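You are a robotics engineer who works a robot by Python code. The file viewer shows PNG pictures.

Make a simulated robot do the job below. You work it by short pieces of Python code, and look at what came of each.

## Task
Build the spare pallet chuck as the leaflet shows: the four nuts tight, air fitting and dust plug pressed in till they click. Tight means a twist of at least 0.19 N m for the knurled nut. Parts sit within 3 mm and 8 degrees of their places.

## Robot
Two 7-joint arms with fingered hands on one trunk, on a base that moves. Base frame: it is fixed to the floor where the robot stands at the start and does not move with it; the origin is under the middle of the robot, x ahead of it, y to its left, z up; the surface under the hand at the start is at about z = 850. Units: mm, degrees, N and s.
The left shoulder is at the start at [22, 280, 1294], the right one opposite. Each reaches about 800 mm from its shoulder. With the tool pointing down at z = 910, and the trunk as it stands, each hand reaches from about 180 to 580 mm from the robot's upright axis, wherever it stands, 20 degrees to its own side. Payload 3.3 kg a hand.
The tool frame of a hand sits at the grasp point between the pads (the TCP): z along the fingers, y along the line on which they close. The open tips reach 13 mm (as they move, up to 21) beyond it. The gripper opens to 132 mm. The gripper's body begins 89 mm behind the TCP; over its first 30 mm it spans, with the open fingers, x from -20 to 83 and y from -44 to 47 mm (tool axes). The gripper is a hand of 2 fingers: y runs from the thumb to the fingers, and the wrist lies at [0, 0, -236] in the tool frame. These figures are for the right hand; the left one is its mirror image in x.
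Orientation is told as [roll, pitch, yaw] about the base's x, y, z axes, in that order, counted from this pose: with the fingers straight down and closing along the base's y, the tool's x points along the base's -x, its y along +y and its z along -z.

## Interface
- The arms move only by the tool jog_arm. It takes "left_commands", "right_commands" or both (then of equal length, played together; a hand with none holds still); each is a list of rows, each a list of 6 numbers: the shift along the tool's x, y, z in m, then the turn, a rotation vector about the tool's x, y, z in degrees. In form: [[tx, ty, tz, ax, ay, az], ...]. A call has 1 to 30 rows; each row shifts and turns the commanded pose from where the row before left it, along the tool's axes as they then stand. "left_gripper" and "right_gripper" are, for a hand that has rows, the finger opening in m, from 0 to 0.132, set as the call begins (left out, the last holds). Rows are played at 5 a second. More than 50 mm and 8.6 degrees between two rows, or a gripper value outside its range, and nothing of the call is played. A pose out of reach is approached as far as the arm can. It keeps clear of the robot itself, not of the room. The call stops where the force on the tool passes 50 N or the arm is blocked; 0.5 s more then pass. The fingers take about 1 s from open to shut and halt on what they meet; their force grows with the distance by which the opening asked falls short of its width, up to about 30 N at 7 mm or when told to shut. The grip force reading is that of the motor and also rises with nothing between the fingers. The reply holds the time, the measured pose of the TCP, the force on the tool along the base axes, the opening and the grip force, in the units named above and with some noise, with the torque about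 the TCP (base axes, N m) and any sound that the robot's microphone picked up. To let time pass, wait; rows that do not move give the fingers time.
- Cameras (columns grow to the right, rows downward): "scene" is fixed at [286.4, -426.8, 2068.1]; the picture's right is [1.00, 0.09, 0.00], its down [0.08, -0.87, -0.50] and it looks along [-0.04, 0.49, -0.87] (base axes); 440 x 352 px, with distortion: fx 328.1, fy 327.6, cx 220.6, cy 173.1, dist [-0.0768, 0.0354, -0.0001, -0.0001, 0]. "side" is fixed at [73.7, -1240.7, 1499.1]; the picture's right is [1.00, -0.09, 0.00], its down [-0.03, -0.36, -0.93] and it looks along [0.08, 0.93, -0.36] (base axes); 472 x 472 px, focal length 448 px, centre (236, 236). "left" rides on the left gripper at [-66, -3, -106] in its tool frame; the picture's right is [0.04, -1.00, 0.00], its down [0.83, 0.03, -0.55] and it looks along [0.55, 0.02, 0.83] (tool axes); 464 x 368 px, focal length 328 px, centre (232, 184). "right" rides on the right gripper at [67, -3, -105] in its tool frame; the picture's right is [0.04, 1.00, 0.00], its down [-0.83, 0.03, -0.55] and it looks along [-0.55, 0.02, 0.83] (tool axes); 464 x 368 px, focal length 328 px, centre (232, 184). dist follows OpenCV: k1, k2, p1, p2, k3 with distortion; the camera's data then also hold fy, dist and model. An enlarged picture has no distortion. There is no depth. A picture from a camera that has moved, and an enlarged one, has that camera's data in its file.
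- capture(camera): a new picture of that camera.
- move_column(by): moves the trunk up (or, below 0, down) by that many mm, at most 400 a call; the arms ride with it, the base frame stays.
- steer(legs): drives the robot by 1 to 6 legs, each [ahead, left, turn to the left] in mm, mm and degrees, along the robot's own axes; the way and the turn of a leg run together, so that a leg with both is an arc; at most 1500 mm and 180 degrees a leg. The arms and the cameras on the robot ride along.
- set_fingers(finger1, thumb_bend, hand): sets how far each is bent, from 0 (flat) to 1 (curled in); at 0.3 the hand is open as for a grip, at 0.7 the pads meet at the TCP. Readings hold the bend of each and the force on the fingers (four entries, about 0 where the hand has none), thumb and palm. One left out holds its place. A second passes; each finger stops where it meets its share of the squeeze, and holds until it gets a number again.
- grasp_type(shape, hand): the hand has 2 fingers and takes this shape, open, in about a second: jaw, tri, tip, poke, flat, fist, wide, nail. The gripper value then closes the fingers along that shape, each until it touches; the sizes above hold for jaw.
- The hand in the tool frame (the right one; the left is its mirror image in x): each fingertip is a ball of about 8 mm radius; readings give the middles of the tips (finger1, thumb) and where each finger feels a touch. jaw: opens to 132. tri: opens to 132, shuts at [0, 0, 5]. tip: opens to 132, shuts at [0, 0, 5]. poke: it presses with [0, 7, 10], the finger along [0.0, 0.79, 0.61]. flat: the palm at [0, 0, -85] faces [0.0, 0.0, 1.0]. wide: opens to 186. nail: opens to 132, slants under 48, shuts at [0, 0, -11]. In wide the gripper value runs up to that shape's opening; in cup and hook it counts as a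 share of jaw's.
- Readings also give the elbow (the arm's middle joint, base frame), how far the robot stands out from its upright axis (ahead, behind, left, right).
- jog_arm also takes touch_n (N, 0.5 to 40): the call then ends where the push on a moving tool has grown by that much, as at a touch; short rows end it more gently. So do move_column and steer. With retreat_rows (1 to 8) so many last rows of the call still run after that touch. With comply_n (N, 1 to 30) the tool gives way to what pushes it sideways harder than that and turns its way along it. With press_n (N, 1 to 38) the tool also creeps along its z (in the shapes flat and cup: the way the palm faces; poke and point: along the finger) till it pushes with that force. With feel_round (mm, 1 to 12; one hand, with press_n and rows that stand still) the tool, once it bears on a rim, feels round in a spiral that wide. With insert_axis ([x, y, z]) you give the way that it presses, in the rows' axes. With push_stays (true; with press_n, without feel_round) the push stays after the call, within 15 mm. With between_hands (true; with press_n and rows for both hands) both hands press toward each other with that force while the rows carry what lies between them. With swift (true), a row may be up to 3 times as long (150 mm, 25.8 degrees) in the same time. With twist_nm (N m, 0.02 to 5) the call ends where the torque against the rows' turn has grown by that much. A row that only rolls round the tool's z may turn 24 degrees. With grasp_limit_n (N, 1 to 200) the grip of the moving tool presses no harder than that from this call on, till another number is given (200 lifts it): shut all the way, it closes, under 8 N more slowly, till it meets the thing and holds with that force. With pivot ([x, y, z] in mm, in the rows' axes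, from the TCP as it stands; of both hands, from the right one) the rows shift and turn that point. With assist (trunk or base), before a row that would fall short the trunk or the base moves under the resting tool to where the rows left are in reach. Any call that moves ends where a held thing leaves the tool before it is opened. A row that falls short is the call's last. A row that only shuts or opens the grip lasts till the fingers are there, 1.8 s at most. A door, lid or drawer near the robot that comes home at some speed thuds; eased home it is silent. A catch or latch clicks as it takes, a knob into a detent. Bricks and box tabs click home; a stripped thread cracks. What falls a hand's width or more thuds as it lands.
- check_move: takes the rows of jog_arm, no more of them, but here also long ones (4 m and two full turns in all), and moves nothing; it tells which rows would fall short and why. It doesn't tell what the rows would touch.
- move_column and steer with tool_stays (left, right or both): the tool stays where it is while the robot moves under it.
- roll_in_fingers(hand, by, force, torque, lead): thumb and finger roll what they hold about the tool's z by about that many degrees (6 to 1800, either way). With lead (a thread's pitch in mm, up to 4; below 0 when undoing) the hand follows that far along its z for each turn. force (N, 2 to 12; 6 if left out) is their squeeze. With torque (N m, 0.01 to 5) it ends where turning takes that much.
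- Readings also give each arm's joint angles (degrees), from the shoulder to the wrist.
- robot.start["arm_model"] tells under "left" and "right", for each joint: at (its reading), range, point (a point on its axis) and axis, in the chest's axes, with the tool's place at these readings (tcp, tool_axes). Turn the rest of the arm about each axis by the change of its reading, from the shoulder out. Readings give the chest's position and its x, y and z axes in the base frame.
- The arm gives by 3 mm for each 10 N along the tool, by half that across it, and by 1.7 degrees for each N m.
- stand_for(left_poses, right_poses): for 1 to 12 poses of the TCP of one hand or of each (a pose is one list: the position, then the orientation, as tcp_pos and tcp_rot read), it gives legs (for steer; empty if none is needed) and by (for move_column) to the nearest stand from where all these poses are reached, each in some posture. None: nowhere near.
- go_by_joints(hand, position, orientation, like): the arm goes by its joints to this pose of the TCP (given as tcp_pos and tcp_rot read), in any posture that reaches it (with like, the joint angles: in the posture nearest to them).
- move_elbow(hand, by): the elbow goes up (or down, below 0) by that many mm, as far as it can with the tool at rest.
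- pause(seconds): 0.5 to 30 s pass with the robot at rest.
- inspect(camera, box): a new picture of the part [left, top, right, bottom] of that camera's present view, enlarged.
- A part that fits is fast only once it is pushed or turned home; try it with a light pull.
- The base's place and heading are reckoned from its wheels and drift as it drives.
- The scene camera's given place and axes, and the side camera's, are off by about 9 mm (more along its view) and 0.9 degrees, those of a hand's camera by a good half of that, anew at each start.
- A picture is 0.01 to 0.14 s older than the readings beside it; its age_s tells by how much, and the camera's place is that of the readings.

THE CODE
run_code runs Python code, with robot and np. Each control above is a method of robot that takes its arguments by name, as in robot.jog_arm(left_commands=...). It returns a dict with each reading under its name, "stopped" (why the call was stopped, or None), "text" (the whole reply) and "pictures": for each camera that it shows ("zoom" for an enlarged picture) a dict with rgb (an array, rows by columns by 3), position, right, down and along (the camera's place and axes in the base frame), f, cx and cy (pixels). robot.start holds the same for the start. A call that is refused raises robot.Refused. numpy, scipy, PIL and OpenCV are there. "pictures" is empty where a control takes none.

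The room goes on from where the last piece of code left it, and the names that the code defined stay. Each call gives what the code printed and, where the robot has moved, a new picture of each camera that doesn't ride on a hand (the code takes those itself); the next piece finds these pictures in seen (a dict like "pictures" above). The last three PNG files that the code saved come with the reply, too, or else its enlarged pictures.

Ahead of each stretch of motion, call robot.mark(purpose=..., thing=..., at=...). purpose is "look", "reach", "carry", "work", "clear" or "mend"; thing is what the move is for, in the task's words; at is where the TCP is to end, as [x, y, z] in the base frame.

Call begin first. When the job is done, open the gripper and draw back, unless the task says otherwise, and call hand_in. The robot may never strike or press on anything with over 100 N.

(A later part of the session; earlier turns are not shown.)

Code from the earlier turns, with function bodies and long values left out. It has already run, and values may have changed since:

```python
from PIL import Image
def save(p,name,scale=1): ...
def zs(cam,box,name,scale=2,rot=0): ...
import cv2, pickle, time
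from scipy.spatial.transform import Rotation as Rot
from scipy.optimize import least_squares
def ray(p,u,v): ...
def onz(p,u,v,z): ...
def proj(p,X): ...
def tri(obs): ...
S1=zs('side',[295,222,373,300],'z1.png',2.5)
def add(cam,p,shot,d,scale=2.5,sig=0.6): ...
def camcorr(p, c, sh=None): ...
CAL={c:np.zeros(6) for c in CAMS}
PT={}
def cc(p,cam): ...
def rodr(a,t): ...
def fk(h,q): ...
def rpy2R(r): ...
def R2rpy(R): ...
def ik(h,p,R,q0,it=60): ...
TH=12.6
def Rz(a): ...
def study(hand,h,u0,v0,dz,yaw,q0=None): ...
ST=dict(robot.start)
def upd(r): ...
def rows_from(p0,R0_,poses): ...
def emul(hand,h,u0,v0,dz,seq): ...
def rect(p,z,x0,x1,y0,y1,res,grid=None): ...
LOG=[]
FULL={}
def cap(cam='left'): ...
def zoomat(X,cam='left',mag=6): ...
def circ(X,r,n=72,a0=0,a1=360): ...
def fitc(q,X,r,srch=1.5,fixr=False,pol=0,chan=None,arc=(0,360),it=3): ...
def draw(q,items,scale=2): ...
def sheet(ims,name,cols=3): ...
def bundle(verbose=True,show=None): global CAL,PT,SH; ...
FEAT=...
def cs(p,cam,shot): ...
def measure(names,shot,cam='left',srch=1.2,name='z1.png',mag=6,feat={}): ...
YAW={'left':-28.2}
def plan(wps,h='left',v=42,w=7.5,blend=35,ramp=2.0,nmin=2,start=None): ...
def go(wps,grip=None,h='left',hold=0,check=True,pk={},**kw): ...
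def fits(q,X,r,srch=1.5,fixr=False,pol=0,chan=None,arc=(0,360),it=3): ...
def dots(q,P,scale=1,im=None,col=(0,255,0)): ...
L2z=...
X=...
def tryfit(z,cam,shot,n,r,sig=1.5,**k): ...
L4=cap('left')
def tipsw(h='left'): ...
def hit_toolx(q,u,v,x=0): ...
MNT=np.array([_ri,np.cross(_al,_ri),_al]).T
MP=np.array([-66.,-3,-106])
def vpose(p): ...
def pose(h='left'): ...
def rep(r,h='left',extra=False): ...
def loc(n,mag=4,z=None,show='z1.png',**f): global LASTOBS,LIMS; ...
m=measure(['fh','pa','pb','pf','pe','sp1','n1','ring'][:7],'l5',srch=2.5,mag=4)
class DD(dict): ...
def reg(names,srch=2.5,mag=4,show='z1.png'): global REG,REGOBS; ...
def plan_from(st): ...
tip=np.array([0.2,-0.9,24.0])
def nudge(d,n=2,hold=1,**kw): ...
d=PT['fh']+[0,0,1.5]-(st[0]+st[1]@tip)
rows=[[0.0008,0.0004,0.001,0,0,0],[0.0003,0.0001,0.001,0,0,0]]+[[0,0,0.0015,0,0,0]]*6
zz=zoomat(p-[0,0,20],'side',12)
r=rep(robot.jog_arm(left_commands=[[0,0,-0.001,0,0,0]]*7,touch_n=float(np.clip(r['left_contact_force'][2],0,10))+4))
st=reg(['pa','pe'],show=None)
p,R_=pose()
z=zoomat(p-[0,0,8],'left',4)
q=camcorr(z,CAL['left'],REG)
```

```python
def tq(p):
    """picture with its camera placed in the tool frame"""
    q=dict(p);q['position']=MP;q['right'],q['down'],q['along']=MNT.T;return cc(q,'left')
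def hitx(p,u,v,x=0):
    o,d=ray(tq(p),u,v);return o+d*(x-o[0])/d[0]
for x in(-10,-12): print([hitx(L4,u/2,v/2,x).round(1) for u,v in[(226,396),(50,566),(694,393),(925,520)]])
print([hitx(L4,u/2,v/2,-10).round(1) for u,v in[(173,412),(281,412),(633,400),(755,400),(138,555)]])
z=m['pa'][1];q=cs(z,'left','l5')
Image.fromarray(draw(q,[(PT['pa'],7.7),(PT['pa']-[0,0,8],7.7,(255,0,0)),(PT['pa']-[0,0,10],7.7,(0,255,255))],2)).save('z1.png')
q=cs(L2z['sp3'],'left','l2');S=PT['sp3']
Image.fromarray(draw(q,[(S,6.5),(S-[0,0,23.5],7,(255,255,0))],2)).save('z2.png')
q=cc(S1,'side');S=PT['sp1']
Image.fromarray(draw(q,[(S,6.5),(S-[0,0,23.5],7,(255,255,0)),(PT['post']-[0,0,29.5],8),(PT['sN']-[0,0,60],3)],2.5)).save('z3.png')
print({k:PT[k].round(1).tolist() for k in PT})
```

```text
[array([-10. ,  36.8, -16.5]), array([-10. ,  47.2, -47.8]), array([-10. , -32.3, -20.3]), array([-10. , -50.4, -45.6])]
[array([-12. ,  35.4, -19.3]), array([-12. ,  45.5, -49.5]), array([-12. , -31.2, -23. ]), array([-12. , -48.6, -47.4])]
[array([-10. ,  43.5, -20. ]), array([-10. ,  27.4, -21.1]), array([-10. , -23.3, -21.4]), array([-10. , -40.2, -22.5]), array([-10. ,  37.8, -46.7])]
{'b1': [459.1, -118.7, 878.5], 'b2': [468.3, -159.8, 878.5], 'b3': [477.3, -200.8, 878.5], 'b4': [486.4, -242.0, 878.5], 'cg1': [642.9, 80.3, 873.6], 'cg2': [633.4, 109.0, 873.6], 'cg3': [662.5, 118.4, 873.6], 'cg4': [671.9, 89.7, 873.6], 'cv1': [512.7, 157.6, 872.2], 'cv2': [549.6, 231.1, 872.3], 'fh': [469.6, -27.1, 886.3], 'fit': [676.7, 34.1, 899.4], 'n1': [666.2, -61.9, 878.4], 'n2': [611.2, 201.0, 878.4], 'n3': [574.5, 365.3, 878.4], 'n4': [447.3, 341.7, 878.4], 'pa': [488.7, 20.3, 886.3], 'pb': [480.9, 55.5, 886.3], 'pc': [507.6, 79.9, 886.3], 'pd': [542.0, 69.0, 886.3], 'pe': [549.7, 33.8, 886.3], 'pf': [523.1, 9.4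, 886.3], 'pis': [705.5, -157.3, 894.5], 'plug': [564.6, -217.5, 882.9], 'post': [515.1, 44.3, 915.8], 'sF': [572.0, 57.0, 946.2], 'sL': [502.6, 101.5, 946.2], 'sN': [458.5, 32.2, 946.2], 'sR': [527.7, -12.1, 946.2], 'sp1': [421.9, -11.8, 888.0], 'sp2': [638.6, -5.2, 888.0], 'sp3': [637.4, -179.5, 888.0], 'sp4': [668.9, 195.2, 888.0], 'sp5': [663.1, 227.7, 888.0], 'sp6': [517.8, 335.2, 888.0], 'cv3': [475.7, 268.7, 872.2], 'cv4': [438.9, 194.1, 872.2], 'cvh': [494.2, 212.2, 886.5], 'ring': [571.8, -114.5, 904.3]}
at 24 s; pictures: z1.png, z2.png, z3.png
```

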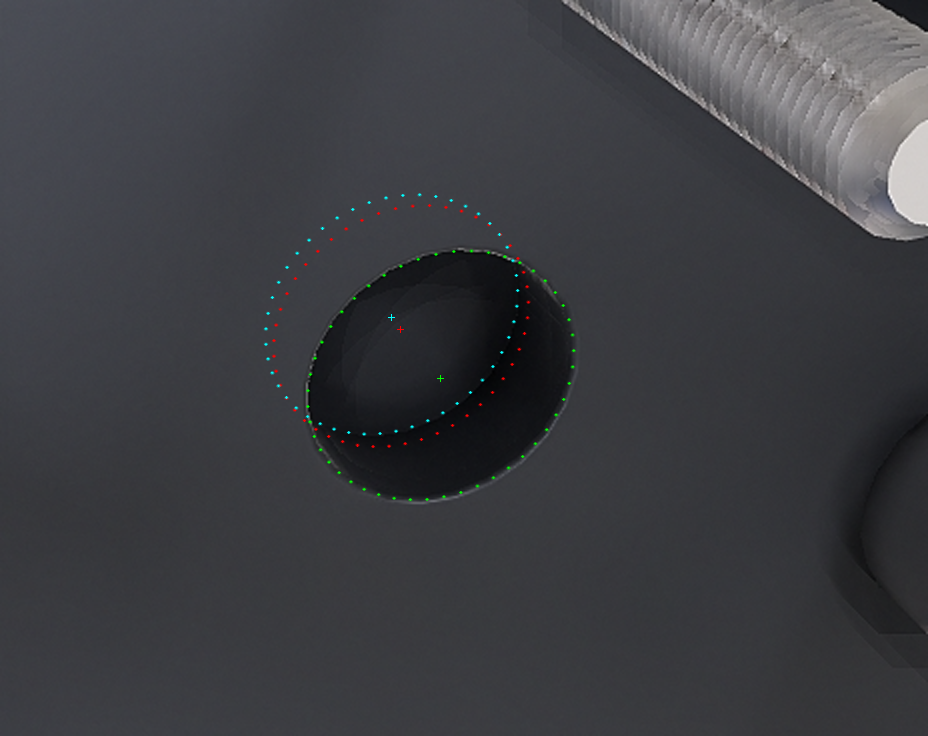

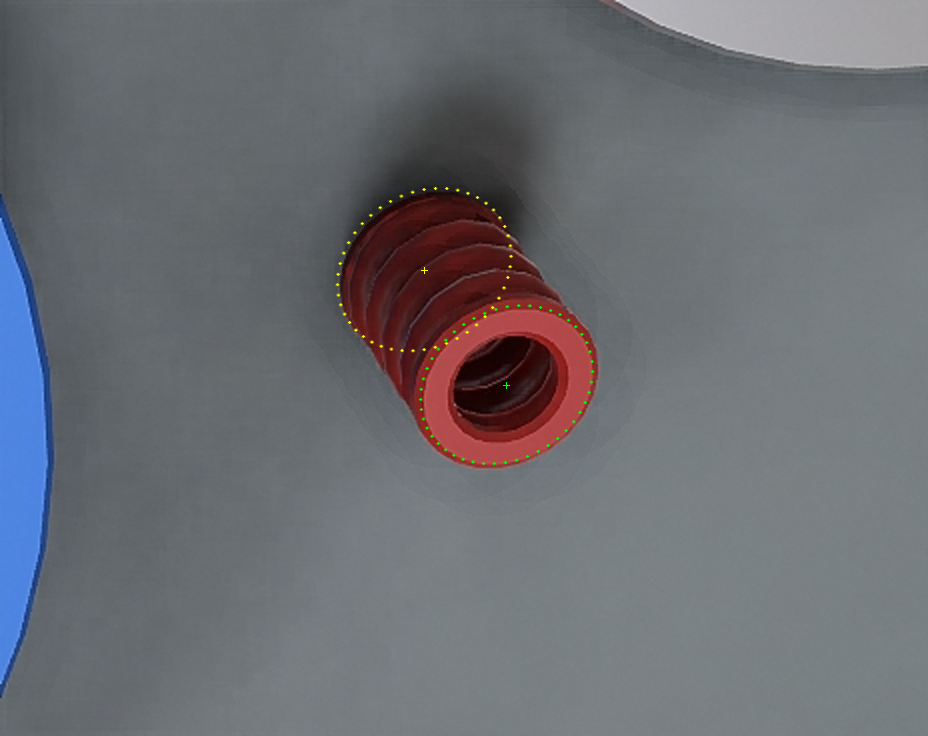

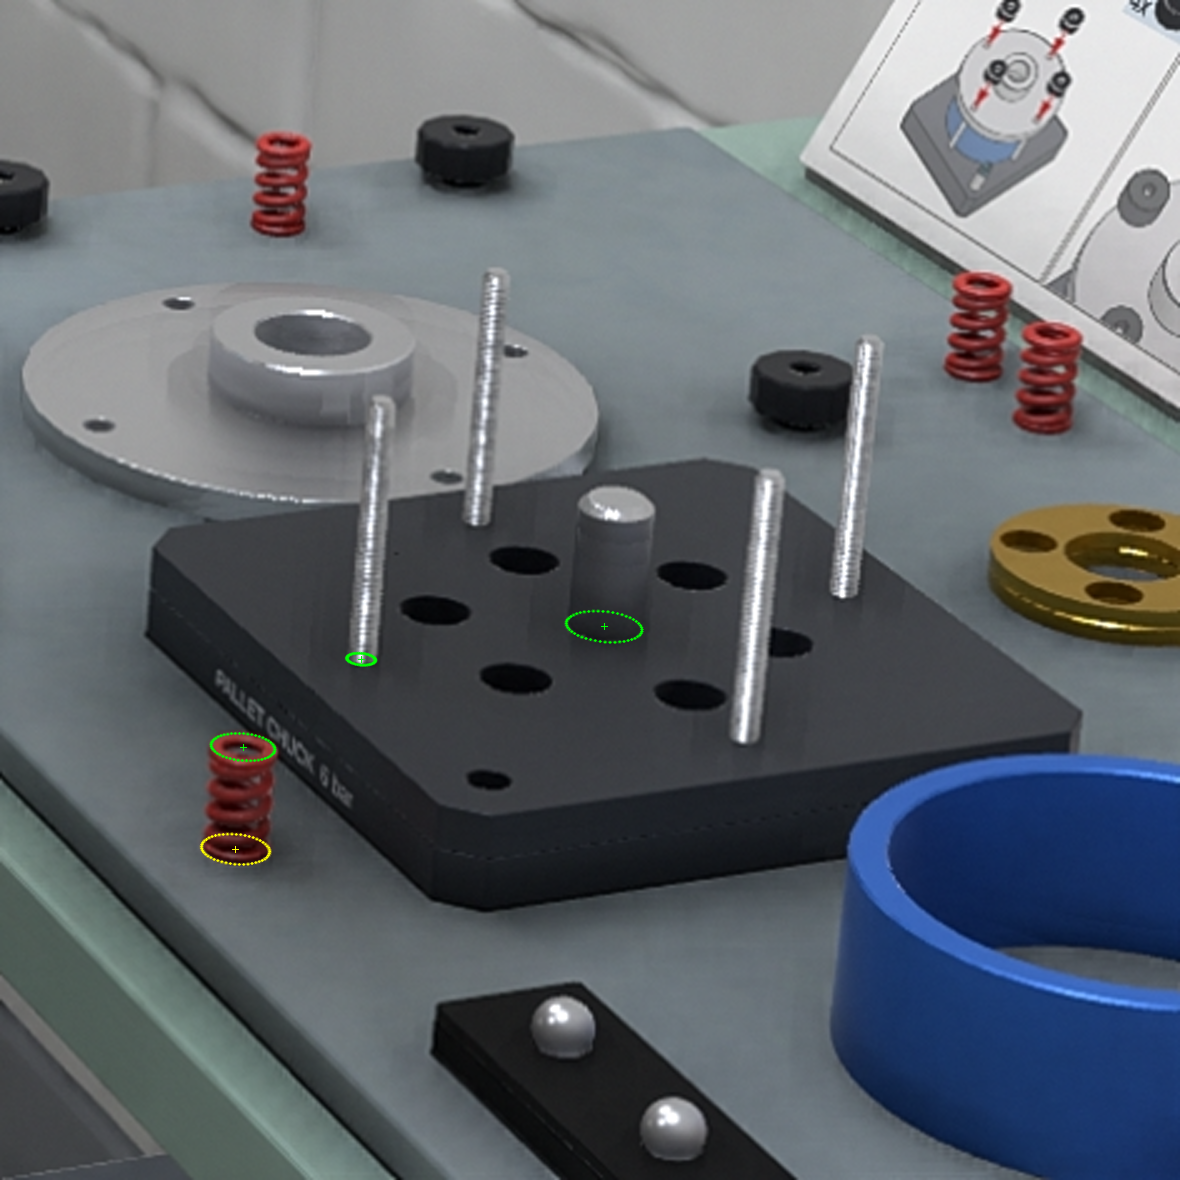

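```python
ZP=886.3;ZM=864.2
CTR=np.mean([PT[k] for k in['pa','pb','pc','pd','pe','pf']],0);print(CTR,[ (round(np.linalg.norm((PT[k]-CTR)[:2]),2),round(np.degrees(np.arctan2(*(PT[k]-CTR)[1::-1])),2)) for k in ['pa','pb','pc','pd','pe','pf','sN','sL','sF','sR','fh']])
OB={}
for k in['sN','sL','sF','sR']: OB[k]=(PT[k][:2],3,946.3)
OB['post']=(CTR[:2],8,916.3);OB['fit']=(PT['fh'][:2],7,911.5);OB['stand']=(PT['fit'][:2],11,875)
for k in range(1,7): OB['sp%d'%k]=(PT['sp%d'%k][:2],7,888)
for k in range(1,5): OB['n%d'%k]=(PT['n%d'%k][:2],13,878.4);OB['b%d'%k]=(PT['b%d'%k][:2],6,884.5)
OB['ring']=(PT['ring'][:2],54.5,904.3);OB['pisd']=(PT['pis'][:2],46,873);OB['pis']=(PT['pis'][:2],13.5,894.5);OB['plug']=(PT['plug'][:2],17,883)
CG=np.mean([PT['cg%d'%k] for k in range(1,5)],0);OB['cage']=(CG[:2],31,873.6);OB['cov']=(PT['cvh'][:2],67,872.2);OB['covh']=(PT['cvh'][:2],22,886.5)
def fspheres(w):
    t=w/2+7.7;J=np.array([[t,4.5,8.2],[t+12-0.12*max(w-30,0),-19,10.5],[41+w*0.25,-47,12.5],[28,-92,16]])
    S=np.vstack([J[i]+(J[i+1]-J[i])*s for i in range(3) for s in np.linspace(0,1,7)])
    return np.vstack([np.c_[0*S[:,0],sg*S[:,0],S[:,1],S[:,2]] for sg in(1,-1)])
def clear(p,R_,w,skip=(),held=None):
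    S=fspheres(w);P=np.array(p)+S[:,:3]@R_.T;rr=S[:,3];best=(99,None)
    for k,(c,r_,zt) in OB.items():
        if k in skip: continue
        dh=np.maximum(np.linalg.norm(P[:,:2]-c,axis=1)-r_,0);dv=np.maximum(P[:,2]-zt,0);d=(np.hypot(dh,dv)-rr).min()
        if held:
            hr,hz=held;dh=np.linalg.norm(p[:2]-c)-r_-hr;dv=p[2]-hz-zt;d=min(d,np.hypot(max(dh,0),max(dv,0)) if max(dh,dv)>0 else max(dh,dv))
        if d<best[0]: best=(round(float(d),1),k)
    L=(P[:,:2]-CTR[:2])@Rz(TH)[:2,:2];dh=np.linalg.norm(np.maximum(np.abs(L)-76,0),axis=1);d=(np.hypot(dh,np.maximum(P[:,2]-ZP,0))-rr).min()
    if d<best[0] and 'plate' not in skip: best=(round(float(d),1),'plate')
    return best
def pathclear(rows,w,skip=(),held=None,start=None):
    p,R_=pose() if start is None else start;best=(99,None,0)
    for i,r_ in enumerate(rows):
        for k in range(6):
            c=clear(p+R_@np.array(r_[:3])*1000*(k+1)/6,R_@Rot.from_rotvec(np.radians(r_[3:])*(k+1)/6).as_matrix(),w,skip,held)
            if c[0]<best[0]: best=c+(i,)
        p=p+R_@np.array(r_[:3])*1000;R_=R_@Rot.from_rotvec(np.radians(r_[3:])).as_matrix()
    return best
O0=dict(OB)
for k in['pa','pb','pc','pd','pe','pf']: OB['q'+k]=(PT[k][:2],7,900.3)
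for k in['pa','pb','pc','pd','pe','pf']:
    print(k,[(y,clear(np.r_[PT[k][:2],901],rpy2R([0,0,y]),21,skip=('q'+k,'plate'))[0]) for y in range(60,240,10)])
OB=O0
for k in range(1,7):
    k='sp%d'%k;print(k,[(y,clear(np.r_[PT[k][:2],887.5],rpy2R([0,0,y]),26,skip=(k,))[0]) for y in range(60,240,10)])
```

```text
[515.33966219  44.66340004 886.28564626] [(np.float64(36.1), np.float64(-137.54)), (np.float64(36.13), np.float64(162.47)), (np.float64(36.05), np.float64(102.4)), (np.float64(36.12), np.float64(42.43)), (np.float64(36.08), np.float64(-17.54)), (np.float64(36.06), np.float64(-77.57)), (np.float64(58.19), np.float64(-167.59)), (np.float64(58.2), np.float64(102.61)), (np.float64(58.0), np.float64(12.3)), (np.float64(58.13), np.float64(-77.7)), (np.float64(85.08), np.float64(-122.53))]
pa [(60, -8.9), (70, -10.9), (80, -7.3), (90, -1.7), (100, 1.4), (110, -3.4), (120, -7.6), (130, -10.1), (140, -9.2), (150, -5.6), (160, -1.0), (170, 2.5), (180, 0.2), (190, -0.9), (200, -0.5), (210, 1.2), (220, -5.5), (230, -10.2)]
pb [(60, -7.6), (70, -10.1), (80, -9.1), (90, -5.6), (100, -1.0), (110, 0.9), (120, -4.6), (130, -10.2), (140, -10.8), (150, -9.0), (160, -8.7), (170, -1.7), (180, 0.2), (190, -0.9), (200, -0.5), (210, 1.2), (220, 1.4), (230, -3.4)]
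pc [(60, 0.2), (70, -1.0), (80, -0.6), (90, 1.2), (100, 4.0), (110, 2.5), (120, 0.2), (130, -0.9), (140, -0.5), (150, 1.3), (160, 0.6), (170, -3.5), (180, -7.7), (190, -10.1), (200, -9.2), (210, -5.6), (220, -1.6), (230, 2.0)]
pd [(60, -9.2), (70, -10.8), (80, -7.1), (90, -1.5), (100, 1.4), (110, -3.4), (120, -7.6), (130, -10.1), (140, -9.1), (150, -5.6), (160, -1.0), (170, 2.5), (180, 0.1), (190, -0.9), (200, -0.5), (210, 1.2), (220, -5.2), (230, -10.0)]
pe [(60, -7.6), (70, -10.1), (80, -9.2), (90, -5.6), (100, -1.0), (110, 0.8), (120, -4.6), (130, -10.2), (140, -10.8), (150, -9.1), (160, -8.5), (170, -1.4), (180, 0.1), (190, -0.9), (200, -0.5), (210, 1.2), (220, 1.4), (230, -3.4)]
pf [(60, 0.1), (70, -1.0), (80, -0.6), (90, 1.2), (100, 4.0), (110, 2.5), (120, 0.1), (130, -0.9), (140, -0.6), (150, 1.2), (160, 0.2), (170, -3.5), (180, -7.7), (190, -10.1), (200, -9.2), (210, -5.6), (220, -1.3), (230, 2.3)]
sp1 [(60, -1.6), (70, -4.1), (80, -3.1), (90, -3.3), (100, -3.7), (110, -3.6), (120, -3.0), (130, -2.1), (140, -5.8), (150, -2.4), (160, 4.9), (170, 9.6), (180, 13.6), (190, 17.8), (200, 15.8), (210, 11.6), (220, 7.8), (230, 3.3)]
sp2 [(60, 6.8), (70, 4.4), (80, 2.6), (90, 1.4), (100, 0.9), (110, 1.4), (120, 3.9), (130, 7.5), (140, 11.5), (150, 15.7), (160, 18.5), (170, 21.1), (180, 22.8), (190, 20.6), (200, 19.4), (210, 17.4), (220, 13.4), (230, 9.8)]
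sp3 [(60, -3.3), (70, -0.6), (80, 3.0), (90, 3.6), (100, 3.0), (110, 2.9), (120, 3.2), (130, 4.0), (140, 5.3), (150, 7.3), (160, 9.8), (170, 12.8), (180, 8.1), (190, 3.3), (200, -0.4), (210, -3.2), (220, -4.7), (230, -4.7)]
sp4 [(60, 9.8), (70, 13.7), (80, 14.9), (90, 15.0), (100, 16.2), (110, 18.4), (120, 17.3), (130, 13.7), (140, 9.8), (150, 5.6), (160, 1.4), (170, -2.3), (180, -5.0), (190, -5.8), (200, -5.0), (210, -2.4), (220, 1.4), (230, 5.6)]
sp5 [(60, 9.8), (70, 13.7), (80, 17.2), (90, 19.1), (100, 16.8), (110, 15.5), (120, 15.2), (130, 13.7), (140, 9.8), (150, 5.6), (160, 1.4), (170, -2.3), (180, -5.0), (190, -5.8), (200, -5.0), (210, -2.4), (220, 1.4), (230, 5.6)]
sp6 [(60, 29.2), (70, 27.1), (80, 25.9), (90, 24.3), (100, 21.9), (110, 20.4), (120, 20.1), (130, 20.9), (140, 22.8), (150, 25.5), (160, 28.8), (170, 29.4), (180, 29.9), (190, 31.2), (200, 33.2), (210, 35.9), (220, 35.9), (230, 32.2)]
at 24 s; pictures: none, as the robot has not moved
```

```python
TH=12.45
MOV=[]
def go(wps,grip=None,h='left',hold=0,pre=0,pk={},skip=(),held=None,minc=2,w=None,**kw):
    st=pk.get('start') or pose(h)
    rows=[[0.]*6]*pre+plan(wps,h,**pk)+[[0.]*6]*hold
    assert len(rows)<=30,len(rows)
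    c=robot.check_move(**{h+'_commands':rows})
    if 'every row is in reach' not in c['text']: print(c['text']); raise RuntimeError('reach')
    ww=w or grip or max(ST[h+'_gripper_width'],13)
    pc=pathclear(rows,ww,skip,held,st)
    if pc[0]<minc: raise RuntimeError('clearance %s'%(pc,))
    a={h+'_commands':rows}
    if grip is not None: a[h+'_gripper']=grip/1000
    p0=pose(h)[0];r0=np.array(ST[h+'_tcp_pos']);q0=np.array(ST[h+'_joint angles'])
    r=robot.jog_arm(**a,**kw); YAW[h]=wps[-1][1]
    rep(r,h); cmd=np.array(wps[-1][0])-st[0]
    MOV.append((cmd,pose(h)[0]-p0-cmd,np.array(r[h+'_tcp_pos'])-r0-cmd,q0,np.array(r[h+'_joint angles'])))
    print('   rows',len(rows),'clear',pc,'err cam',MOV[-1][1].round(1),'read',MOV[-1][2].round(1),'q',r[h+'_joint angles'])
    return r
for k in range(1,7): FEAT['sp%d'%k]=dict(r=6.55,chan=[1,0,0],pol=-1,srch=2.5)
robot.mark(purpose='clear',thing='air fitting',at=[470,-28,950])
p,R_=pose();S=PT['sp1']
robot.mark(purpose='reach',thing='spring',at=[S[0],S[1],888])
r=go([(p+[0,0,45],147.6),((S[0]+8,S[1]-12,950),185),((S[0],S[1],940),192.45),((S[0],S[1],909),192.45)],grip=26,pre=1,skip=('fit',),pk=dict(v=24,blend=20))
Image.fromarray(draw(cc(FULL['left'],'left'),[(v,0) for v in PT.values()])).save('z2.png')
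LIMS=[];X=loc('sp1');X2=loc(X,r=4.5,srch=0.4)
```

```text
Traceback (most recent call last):
  File "code38", line 25, in <module>
    r=go([(p+[0,0,45],147.6),((S[0]+8,S[1]-12,950),185),((S[0],S[1],940),192.45),((S[0],S[1],909),192.45)],grip=26,pre=1,skip=('fit',),pk=dict(v=24,blend=20))
  File "code38", line 12, in go
    if pc[0]<minc: raise RuntimeError('clearance %s'%(pc,))
                   ^^^^^^^^^^^^^^^^^^^^^^^^^^^^^^^^^^^^^^^^
RuntimeError: clearance (1.4, 'plate', 0)
at 24 s; pictures: scene, side
```

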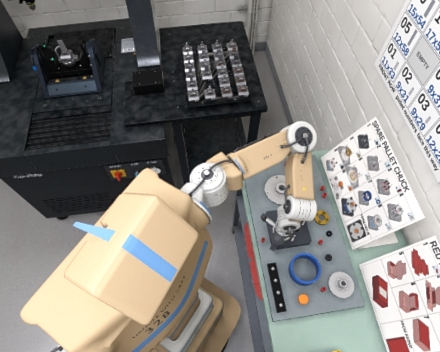

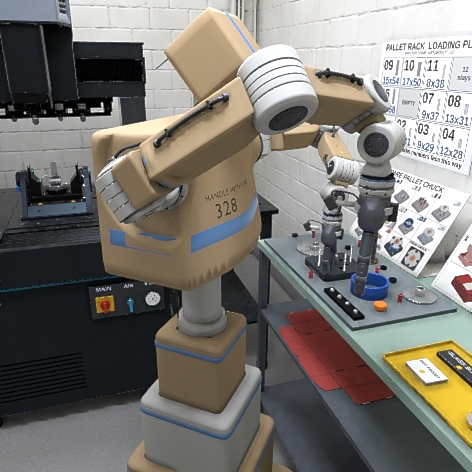

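```python
r=go([(p+[0,0,45],147.6),((S[0]+8,S[1]-12,950),185),((S[0],S[1],940),192.45),((S[0],S[1],909),192.45)],grip=26,pre=1,skip=('fit','plate'),pk=dict(v=24,blend=20))
Image.fromarray(draw(cc(FULL['left'],'left'),[(v,0) for v in PT.values()])).save('z2.png')
LIMS=[];X=loc('sp1');X2=loc(X,r=4.5,srch=0.4)
```

```text
t 27.4 stop None | cam-tcp [430.6 -20.2 946.5] [   0.3   -0.2 -175.1] read [431.2, -19.1, 947.2] | F [0.0, -0.4, -0.1] T [0.04, -0.01, 0.03] | w 26.2 gf 0.1 tips [[0.0, 20.9, 5.4], [-0.5, -21.8, 5.2]] ff [0.0, 0.0, 0.0, 0.0, 0.0, 0.0]
   >> left hand out of reach, approached as far as the arm can: row 9 (row 9: joint 3, 4 at its end (1 is at the shoulder); short by 5.0 mm and 3.0 degrees)
   rows 12 clear (13.2, 'sp1', 11) err cam [ 8.7 -8.4 37.5] read [ 8.  -8.4 36.6] q [121.0, 67.8, -144.8, 144.2, -64.9, -13.6, 100.8]
  loc sp1 [421.65 -11.68 888.  ] d [-0.27  0.12] r 6.86 e 0.07
  loc  [422.07 -11.69 888.  ] d [ 0.42 -0.01] r 4.60 e 0.02
at 27 s; pictures: scene, side, z2.png, z1.png
```

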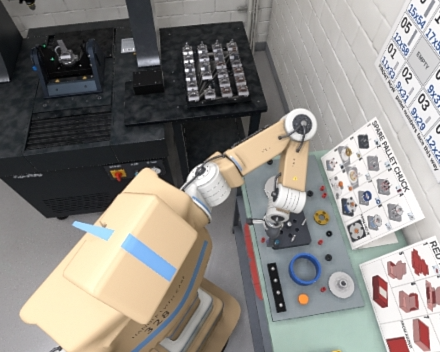

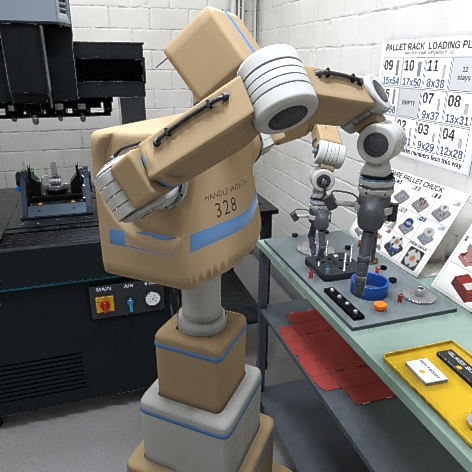

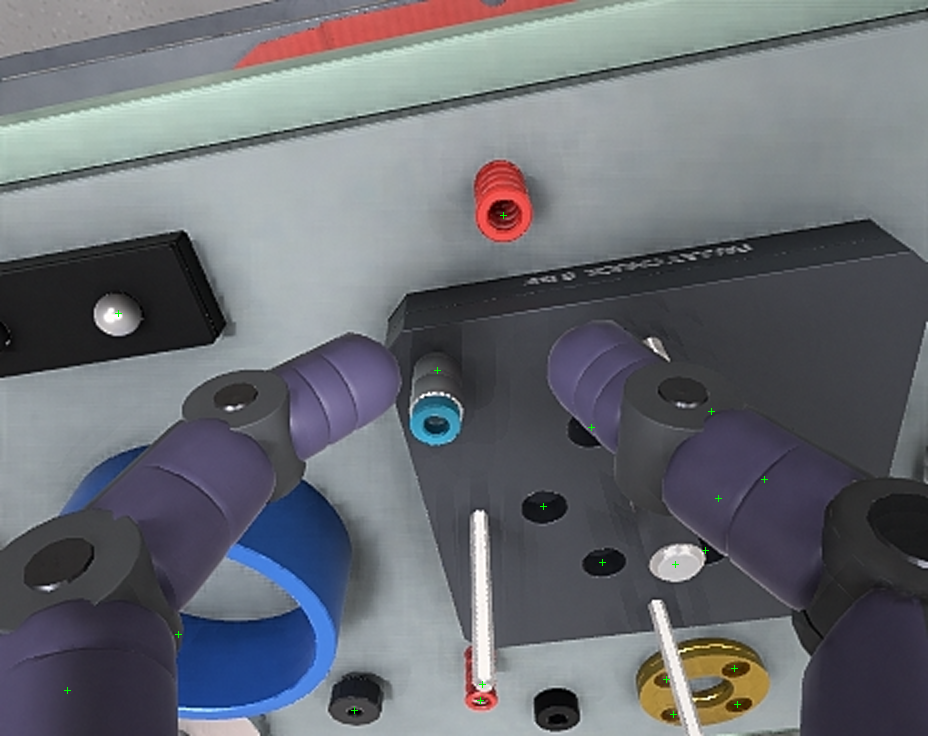

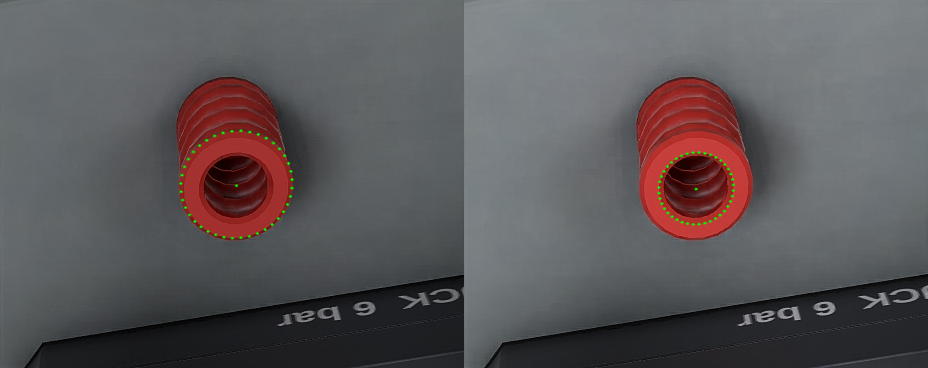

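```python
YAW['left']=185
r=rep(robot.move_column(by=30,tool_stays='left'));print(r['left_joint angles'],r['chest position'])
def spring_xy(n,X0=None):
    X=loc(n if X0 is None else X0,r=6.55,chan=[1,0,0],pol=-1,srch=2.5)
    p,R_=pose();X=X+0.4*np.r_[(X-FULL['left']['position'])[:2]/np.linalg.norm((X-FULL['left']['position'])[:2]),0]
    return loc(X,r=4.55,srch=0.35)
X=spring_xy('sp1')
Rt=rpy2R([0,0,192.45])
r=go([(np.r_[X[:2],915],192.45),(np.r_[X[:2],888]+Rt@[0,0.5,0],192.45)],pk=dict(v=16,blend=15),skip=('sp1',))
X=spring_xy('sp1');p,R_=pose();print('spring top in tool',R_.T@(X-p))
```

```text
t 28.6 stop None | cam-tcp [430.7 -20.2 946. ] [   0.    -0.4 -174.9] read [431.0, -19.6, 947.4] | F [0.1, 0.0, 0.1] T [0.04, 0.01, 0.0] | w 26.2 gf 0.0 tips [[0.0, 20.9, 5.4], [-0.5, -21.8, 5.2]] ff [0.1, 0.0, 0.1, 0.0, 0.1, 0.0]
[114.6, 65.2, -146.8, 140.4, -59.0, -18.4, 98.1] [82.0, -256.0, 1323.1]
  loc sp1 [421.74 -11.63 888.  ] d [-0.18  0.16] r 6.81 e 0.07
  loc  [422.15 -11.62 888.  ] d [ 0.02 -0.07] r 4.58 e 0.02
t 30.4 stop None | cam-tcp [423.8 -11.6 888.8] [  -0.2    0.3 -167.7] read [425.3, -10.6, 888.1] | F [-0.2, -0.6, 0.1] T [0.0, -0.05, 0.01] | w 26.2 gf 0.1 tips [[0.0, 20.9, 5.4], [-0.5, -21.8, 5.2]] ff [0.0, 0.0, 0.1, 0.0, 0.0, 0.0]
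   rows 7 clear (18.6, 'plate', 6) err cam [1.6 0.5 0.8] read [ 2.7  0.9 -1.3] q [88.1, 68.5, -131.3, 132.3, -55.9, -28.7, 95.7]
  loc sp1 [422.22 -10.66 888.  ] d [0.3  1.13] r 7.00 e 0.03
  loc  [422.67 -10.56 888.  ] d [0.06 0.02] r 4.62 e 0.03
spring top in tool [-0.89959281 -1.2550818   0.74769324]
at 30 s; pictures: scene, side, z1.png
```

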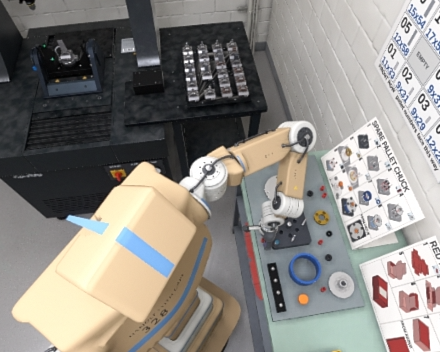

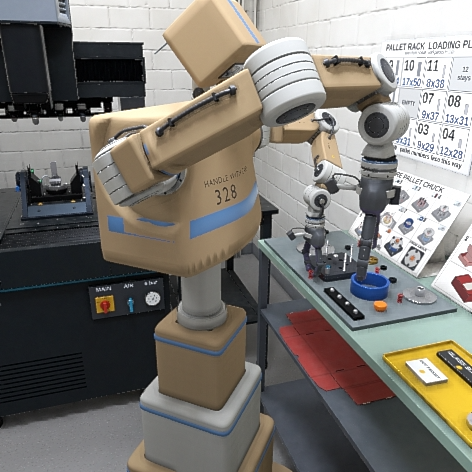

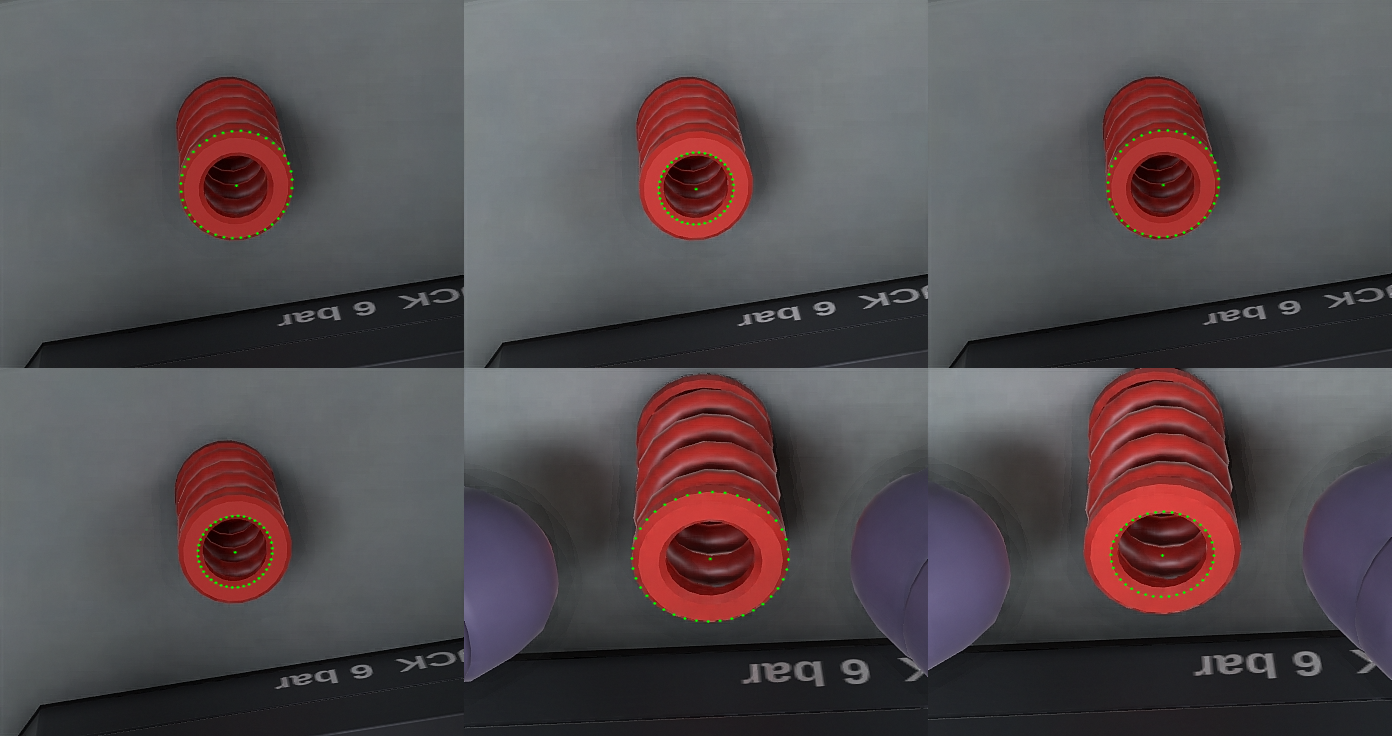

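```python
def grab(dx,dy,dz=0,lim=7,n=3):
    return rep(robot.jog_arm(left_commands=[[dx/1000,dy/1000,dz/1000,0,0,0]]+[[0.]*6]*n,left_gripper=0,grasp_limit_n=lim))
r=grab(-0.9,-0.6,0.5)
X=spring_xy('sp1');p,R_=pose();print('spring top in tool',R_.T@(X-p))
z=zoomat(p-[0,0,8],'left',3);q=cc(z,'left')
Image.fromarray(draw(q,[(X,4.55),(X-[0,0,23.5],7,(255,255,0))],2)).save('z2.png')
```

```text
t 31.6 stop None | cam-tcp [423.1 -12.  887.5] [  -0.     0.5 -167.7] read [423.5, -11.4, 888.2] | F [0.3, -0.3, 0.5] T [-0.03, -0.03, -0.03] | w 9.3 gf 6.8 tips [[-0.3, 13.6, 6.0], [0.8, -12.5, 4.6]] ff [6.3, 0.1, 0.1, 0.0, 6.4, 0.0]
   >> left_mean force: [0.1, 0.22, 0.21]
   >> left_touch: [[0.5, 7.6, 5.0], [0.2, -6.2, 5.5]]
  loc sp1 [423.19 -12.73 888.  ] d [ 1.27 -0.94] r 5.92 e 0.14
  loc  [424.28 -12.43 888.  ] d [0.69 0.24] r 4.01 e 0.03
spring top in tool [ 1.03251728  0.61772074 -0.4684278 ]
at 32 s; pictures: scene, side, z1.png, z2.png
```

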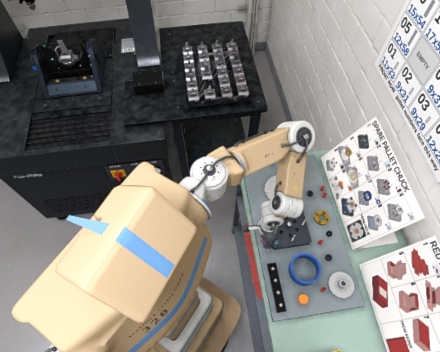

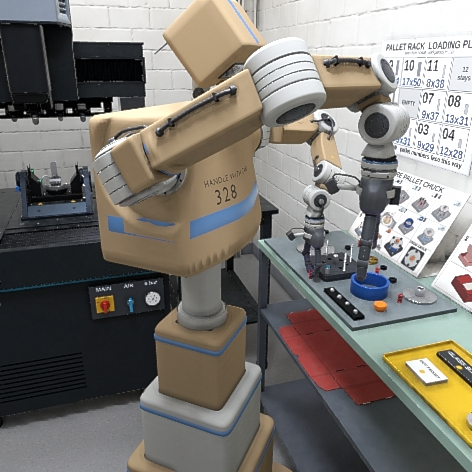

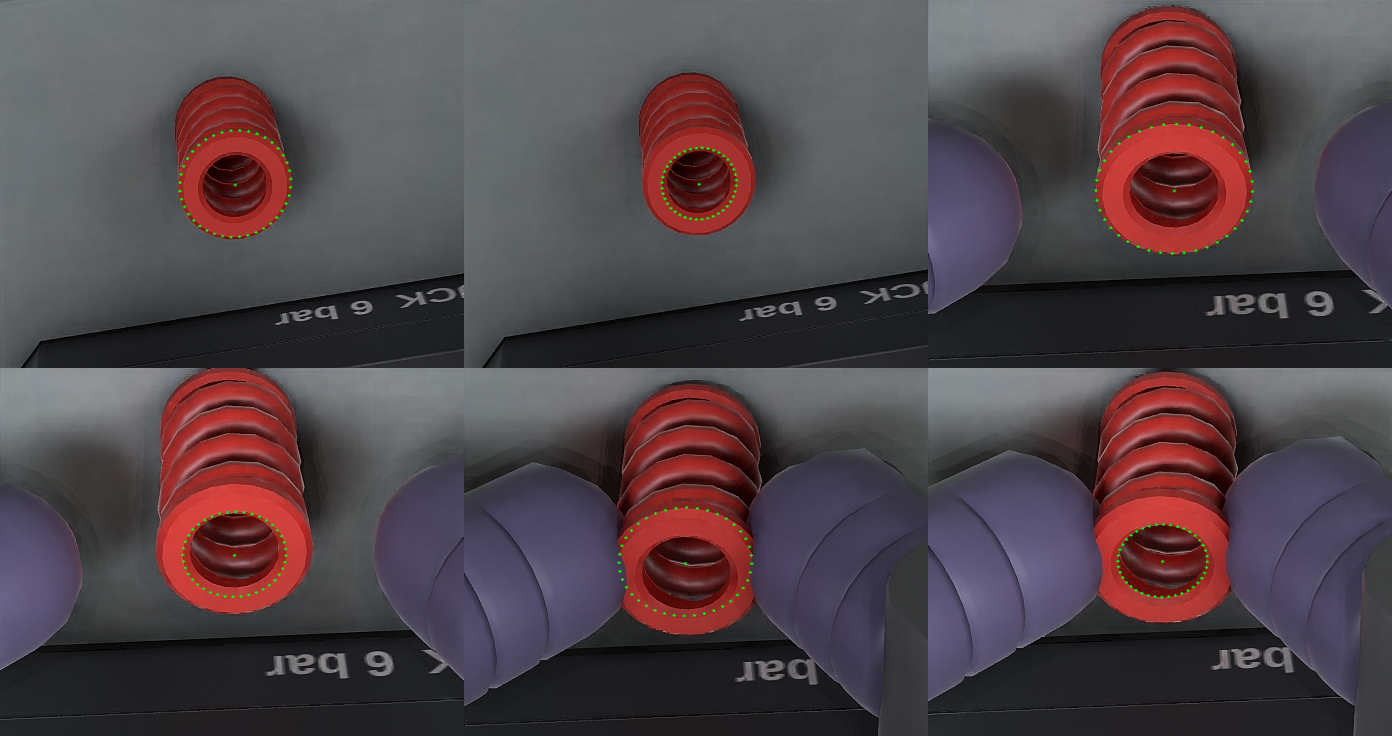

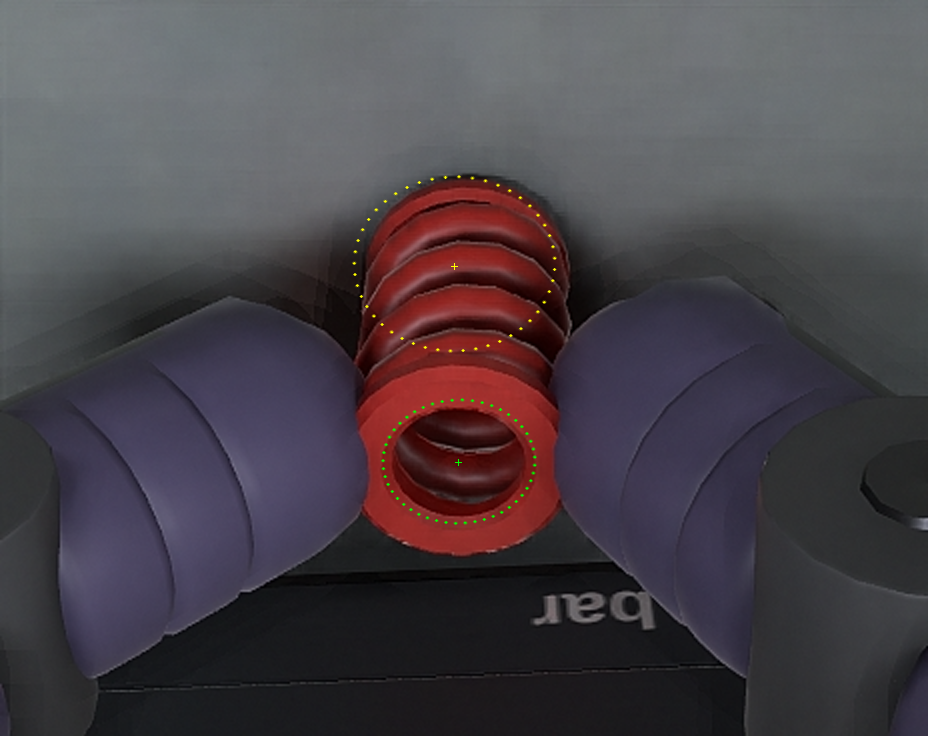

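```python
def held_bottom(depth,r,chan,guess=(0,0),half=75,srch=2.0,mag=4,pol=-1):
    p,R_=pose();X=p+R_@np.r_[guess,depth];z=zoomat(X,'left',mag);q=cc(z,'left');y=YAW['left']
    Y,r_,e=fitc(q,X,r,srch=srch,fixr=True,chan=chan,pol=pol,arc=(y-half,y+half),it=4)
    t=R_.T@(Y-p);print('  held bottom in tool',t.round(2),'e %.2f'%e)
    return t,z
def showhole(z,st,t,r,hole,rh,name='z2.png'):
    q=camcorr(z,CAL['left'],REG);Image.fromarray(draw(q,[(st[0]+st[1]@t,r),(hole,rh,(0,200,255))],2)).save(name)
POCK=['pa','pb','pc','pd','pe','pf']
robot.mark(purpose='carry',thing='spring',at=[PT['pa'][0],PT['pa'][1],901])
del OB['sp1'];H=PT['pa'];p,R_=pose()
r=go([(p+[0,0,50],192.45),((445,-3,975),192.45),((H[0],H[1],978),192.45),((H[0],H[1],917),192.45)],held=(7,24),pk=dict(v=26,blend=20))
st=reg(['pb','pc','pd','pe','pf'])
t,z=held_bottom(23.0,7,[1,-1,0]);print('bottom - pocket',st[0]+st[1]@t-H);showhole(z,st,t,7,H,7.7)
```

```text
t 34.1 stop None | cam-tcp [488.1  22.2 917. ] [  -0.2   -0.3 -167.3] read [488.3, 24.5, 917.7] | F [0.2, -0.1, -0.4] T [0.02, -0.02, 0.01] | w 9.3 gf 6.6 tips [[-0.3, 13.6, 6.0], [0.8, -12.5, 4.6]] ff [6.2, 0.0, 0.0, 0.1, 6.2, 0.1]
   >> left_touch: [[1.2, 8.0, 5.1], [-0.4, -6.1, 4.1]]
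   rows 10 clear (14.5, 'sN', 7) err cam [-0.6  1.9 -0. ] read [-0.8  3.6  0. ] q [89.7, 78.7, -118.4, 122.1, -65.2, -15.0, 80.8]
  reg ['pb', 'pe'] [-0.42 -0.   -0.24 -0.    0.01  0.01] rms 0.12
  held bottom in tool [ 1.26  0.05 22.99] e 0.02
bottom - pocket [0.04667096 2.20808834 7.43791883]
at 34 s; pictures: scene, side, z1.png, z2.png
```

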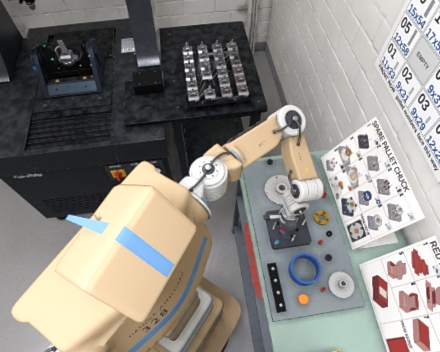

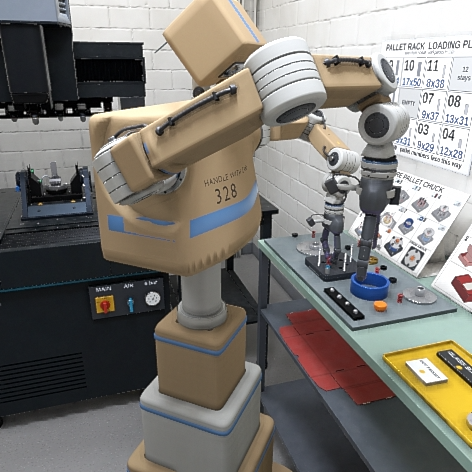

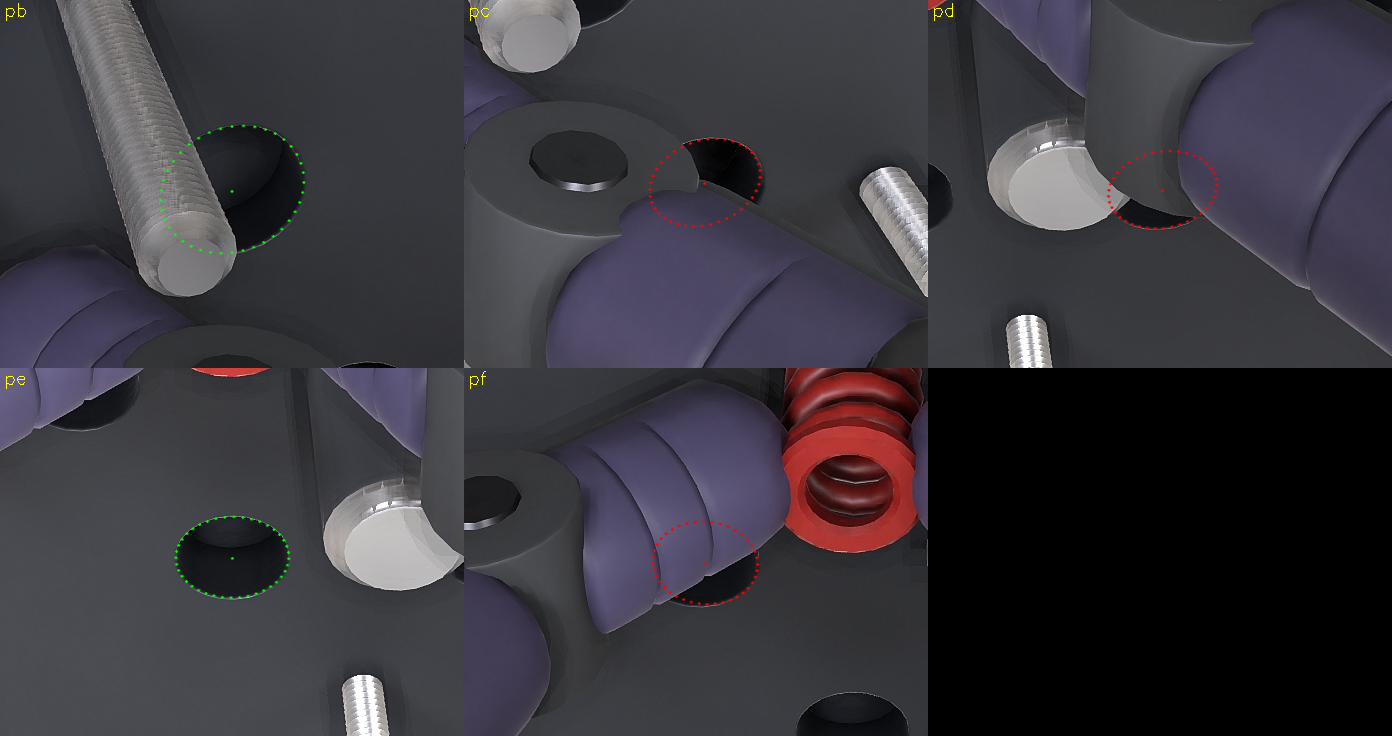

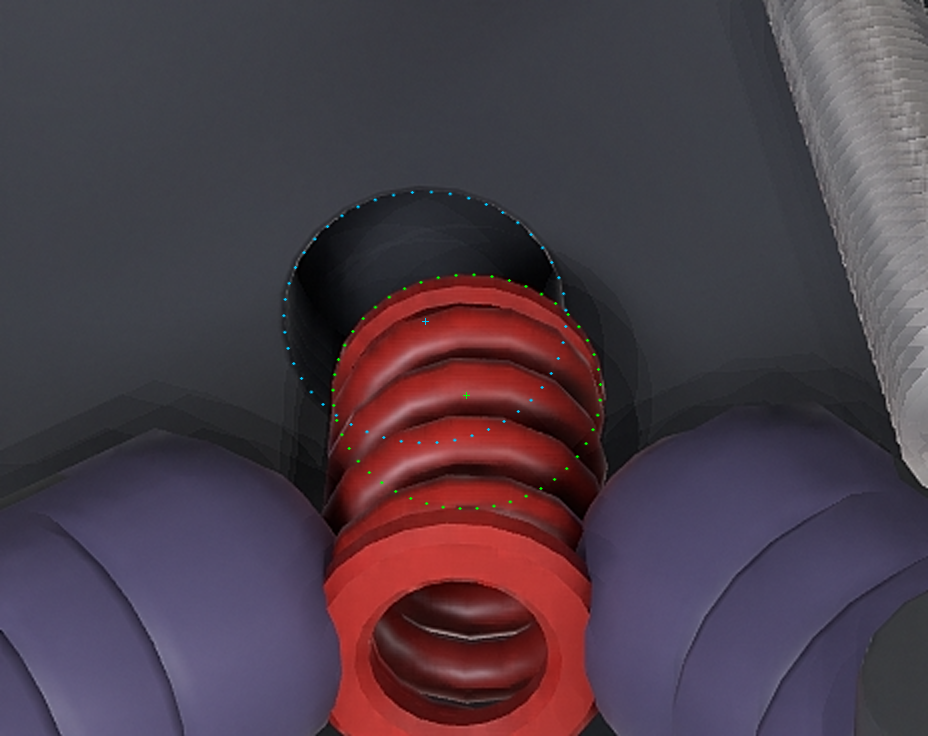

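```python
def nudge(d,n=2,hold=1,**kw):
    p,R_=pose(); d=np.array(d,float); rows=[[float(x) for x in np.r_[R_.T@d/1000/n,0,0,0]]]*n+[[0.]*6]*hold
    r0=np.array(ST['left_tcp_pos']);q0=np.array(ST['left_joint angles'])
    r=rep(robot.jog_arm(left_commands=rows,**kw))
    MOV.append((d,pose()[0]-p-d,np.array(r['left_tcp_pos'])-r0-d,q0,np.array(r['left_joint angles'])));print('   cmd',d.round(1),'err cam',MOV[-1][1].round(1),'read',MOV[-1][2].round(1),'dq',(MOV[-1][4]-q0).round(1))
    return r
def reg(names,srch=2.5,mag=4,show='z1.png',near=None,half=70):
    obs=[];ims=[]
    for n in list(names)+([near] if near else []):
        z=zoomat(PT[n],'left',mag)
        if z is None: continue
        f=dict(FEAT[n]);r=f.pop('r');f['srch']=f.get('srch',srch);q=cc(z,'left')
        if n==near: f.update(fixr=True,arc=(YAW['left']-half,YAW['left']+half),srch=2.0)
        X,r_,e=fitc(q,PT[n],r,**f)
        ok=e<0.08 and abs(r_-r)<0.04*r+0.1 and np.linalg.norm(X-PT[n])<3.5
        if ok:
            im=dots(q,np.vstack([circ(X,r_,40),X]));cv2.putText(im,n,(4,16),0,.6,(255,255,0),1);ims.append(im);obs.append((n,z,proj(q,X)))
    if show and ims: sheet(ims,show,3)
    def res(x): return np.concatenate([(proj(camcorr(z,CAL['left'],x),PT[n])-uv)/z['f']/0.0008 for n,z,uv in obs]+[x/np.array([1.5,1.5,1,.12,.12,.12])])
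    s=least_squares(res,np.zeros(6),loss='soft_l1')
    global REG,REGOBS; REG=s.x; REGOBS=obs
    print('  reg',[o[0] for o in obs],s.x.round(2),'rms %.2f'%np.sqrt(np.mean(s.fun**2)))
    return vpose(camcorr(FULL['left'],np.zeros(6),s.x))
st=reg(['pb','pe'],near='pa')
d=H+[0,0,2]-(st[0]+st[1]@t)
r=nudge(d)
st=reg(['pb','pe'],near='pa')
t,z=held_bottom(23.0,7,[1,-1,0]);print('bottom - pocket',st[0]+st[1]@t-H);showhole(z,st,t,7,H,7.7)
```

```text
reg ['pb', 'pe', 'pa'] [-0.36  0.02 -0.26 -0.01  0.02  0.02] rms 0.16
t 34.7 stop None | cam-tcp [487.1  20.7 911.8] [  -0.2   -0.2 -167.1] read [489.0, 20.7, 911.5] | F [0.5, 0.0, 0.4] T [-0.01, -0.03, 0.0] | w 9.3 gf 6.9 tips [[-0.3, 13.6, 6.0], [0.8, -12.5, 4.6]] ff [6.2, 0.0, 0.0, 0.0, 6.1, 0.0]
   >> left_touch: [[1.1, 7.9, 4.7], [-0.2, -6.7, 4.7]]
   cmd [-0.1 -2.2 -5.4] err cam [-0.9  0.6  0.2] read [ 0.8 -1.6 -0.8] dq [-1.  -0.9 -0.3 -0.5  1.2 -0.6  0.3]
  reg ['pe', 'pa'] [ 0.29 -1.11 -0.36 -0.02  0.01 -0.05] rms 0.33
  held bottom in tool [ 1.25  0.06 23.  ] e 0.02
bottom - pocket [-0.17068912 -0.54668001  2.13710949]
at 35 s; pictures: scene, side, z1.png, z2.png
```

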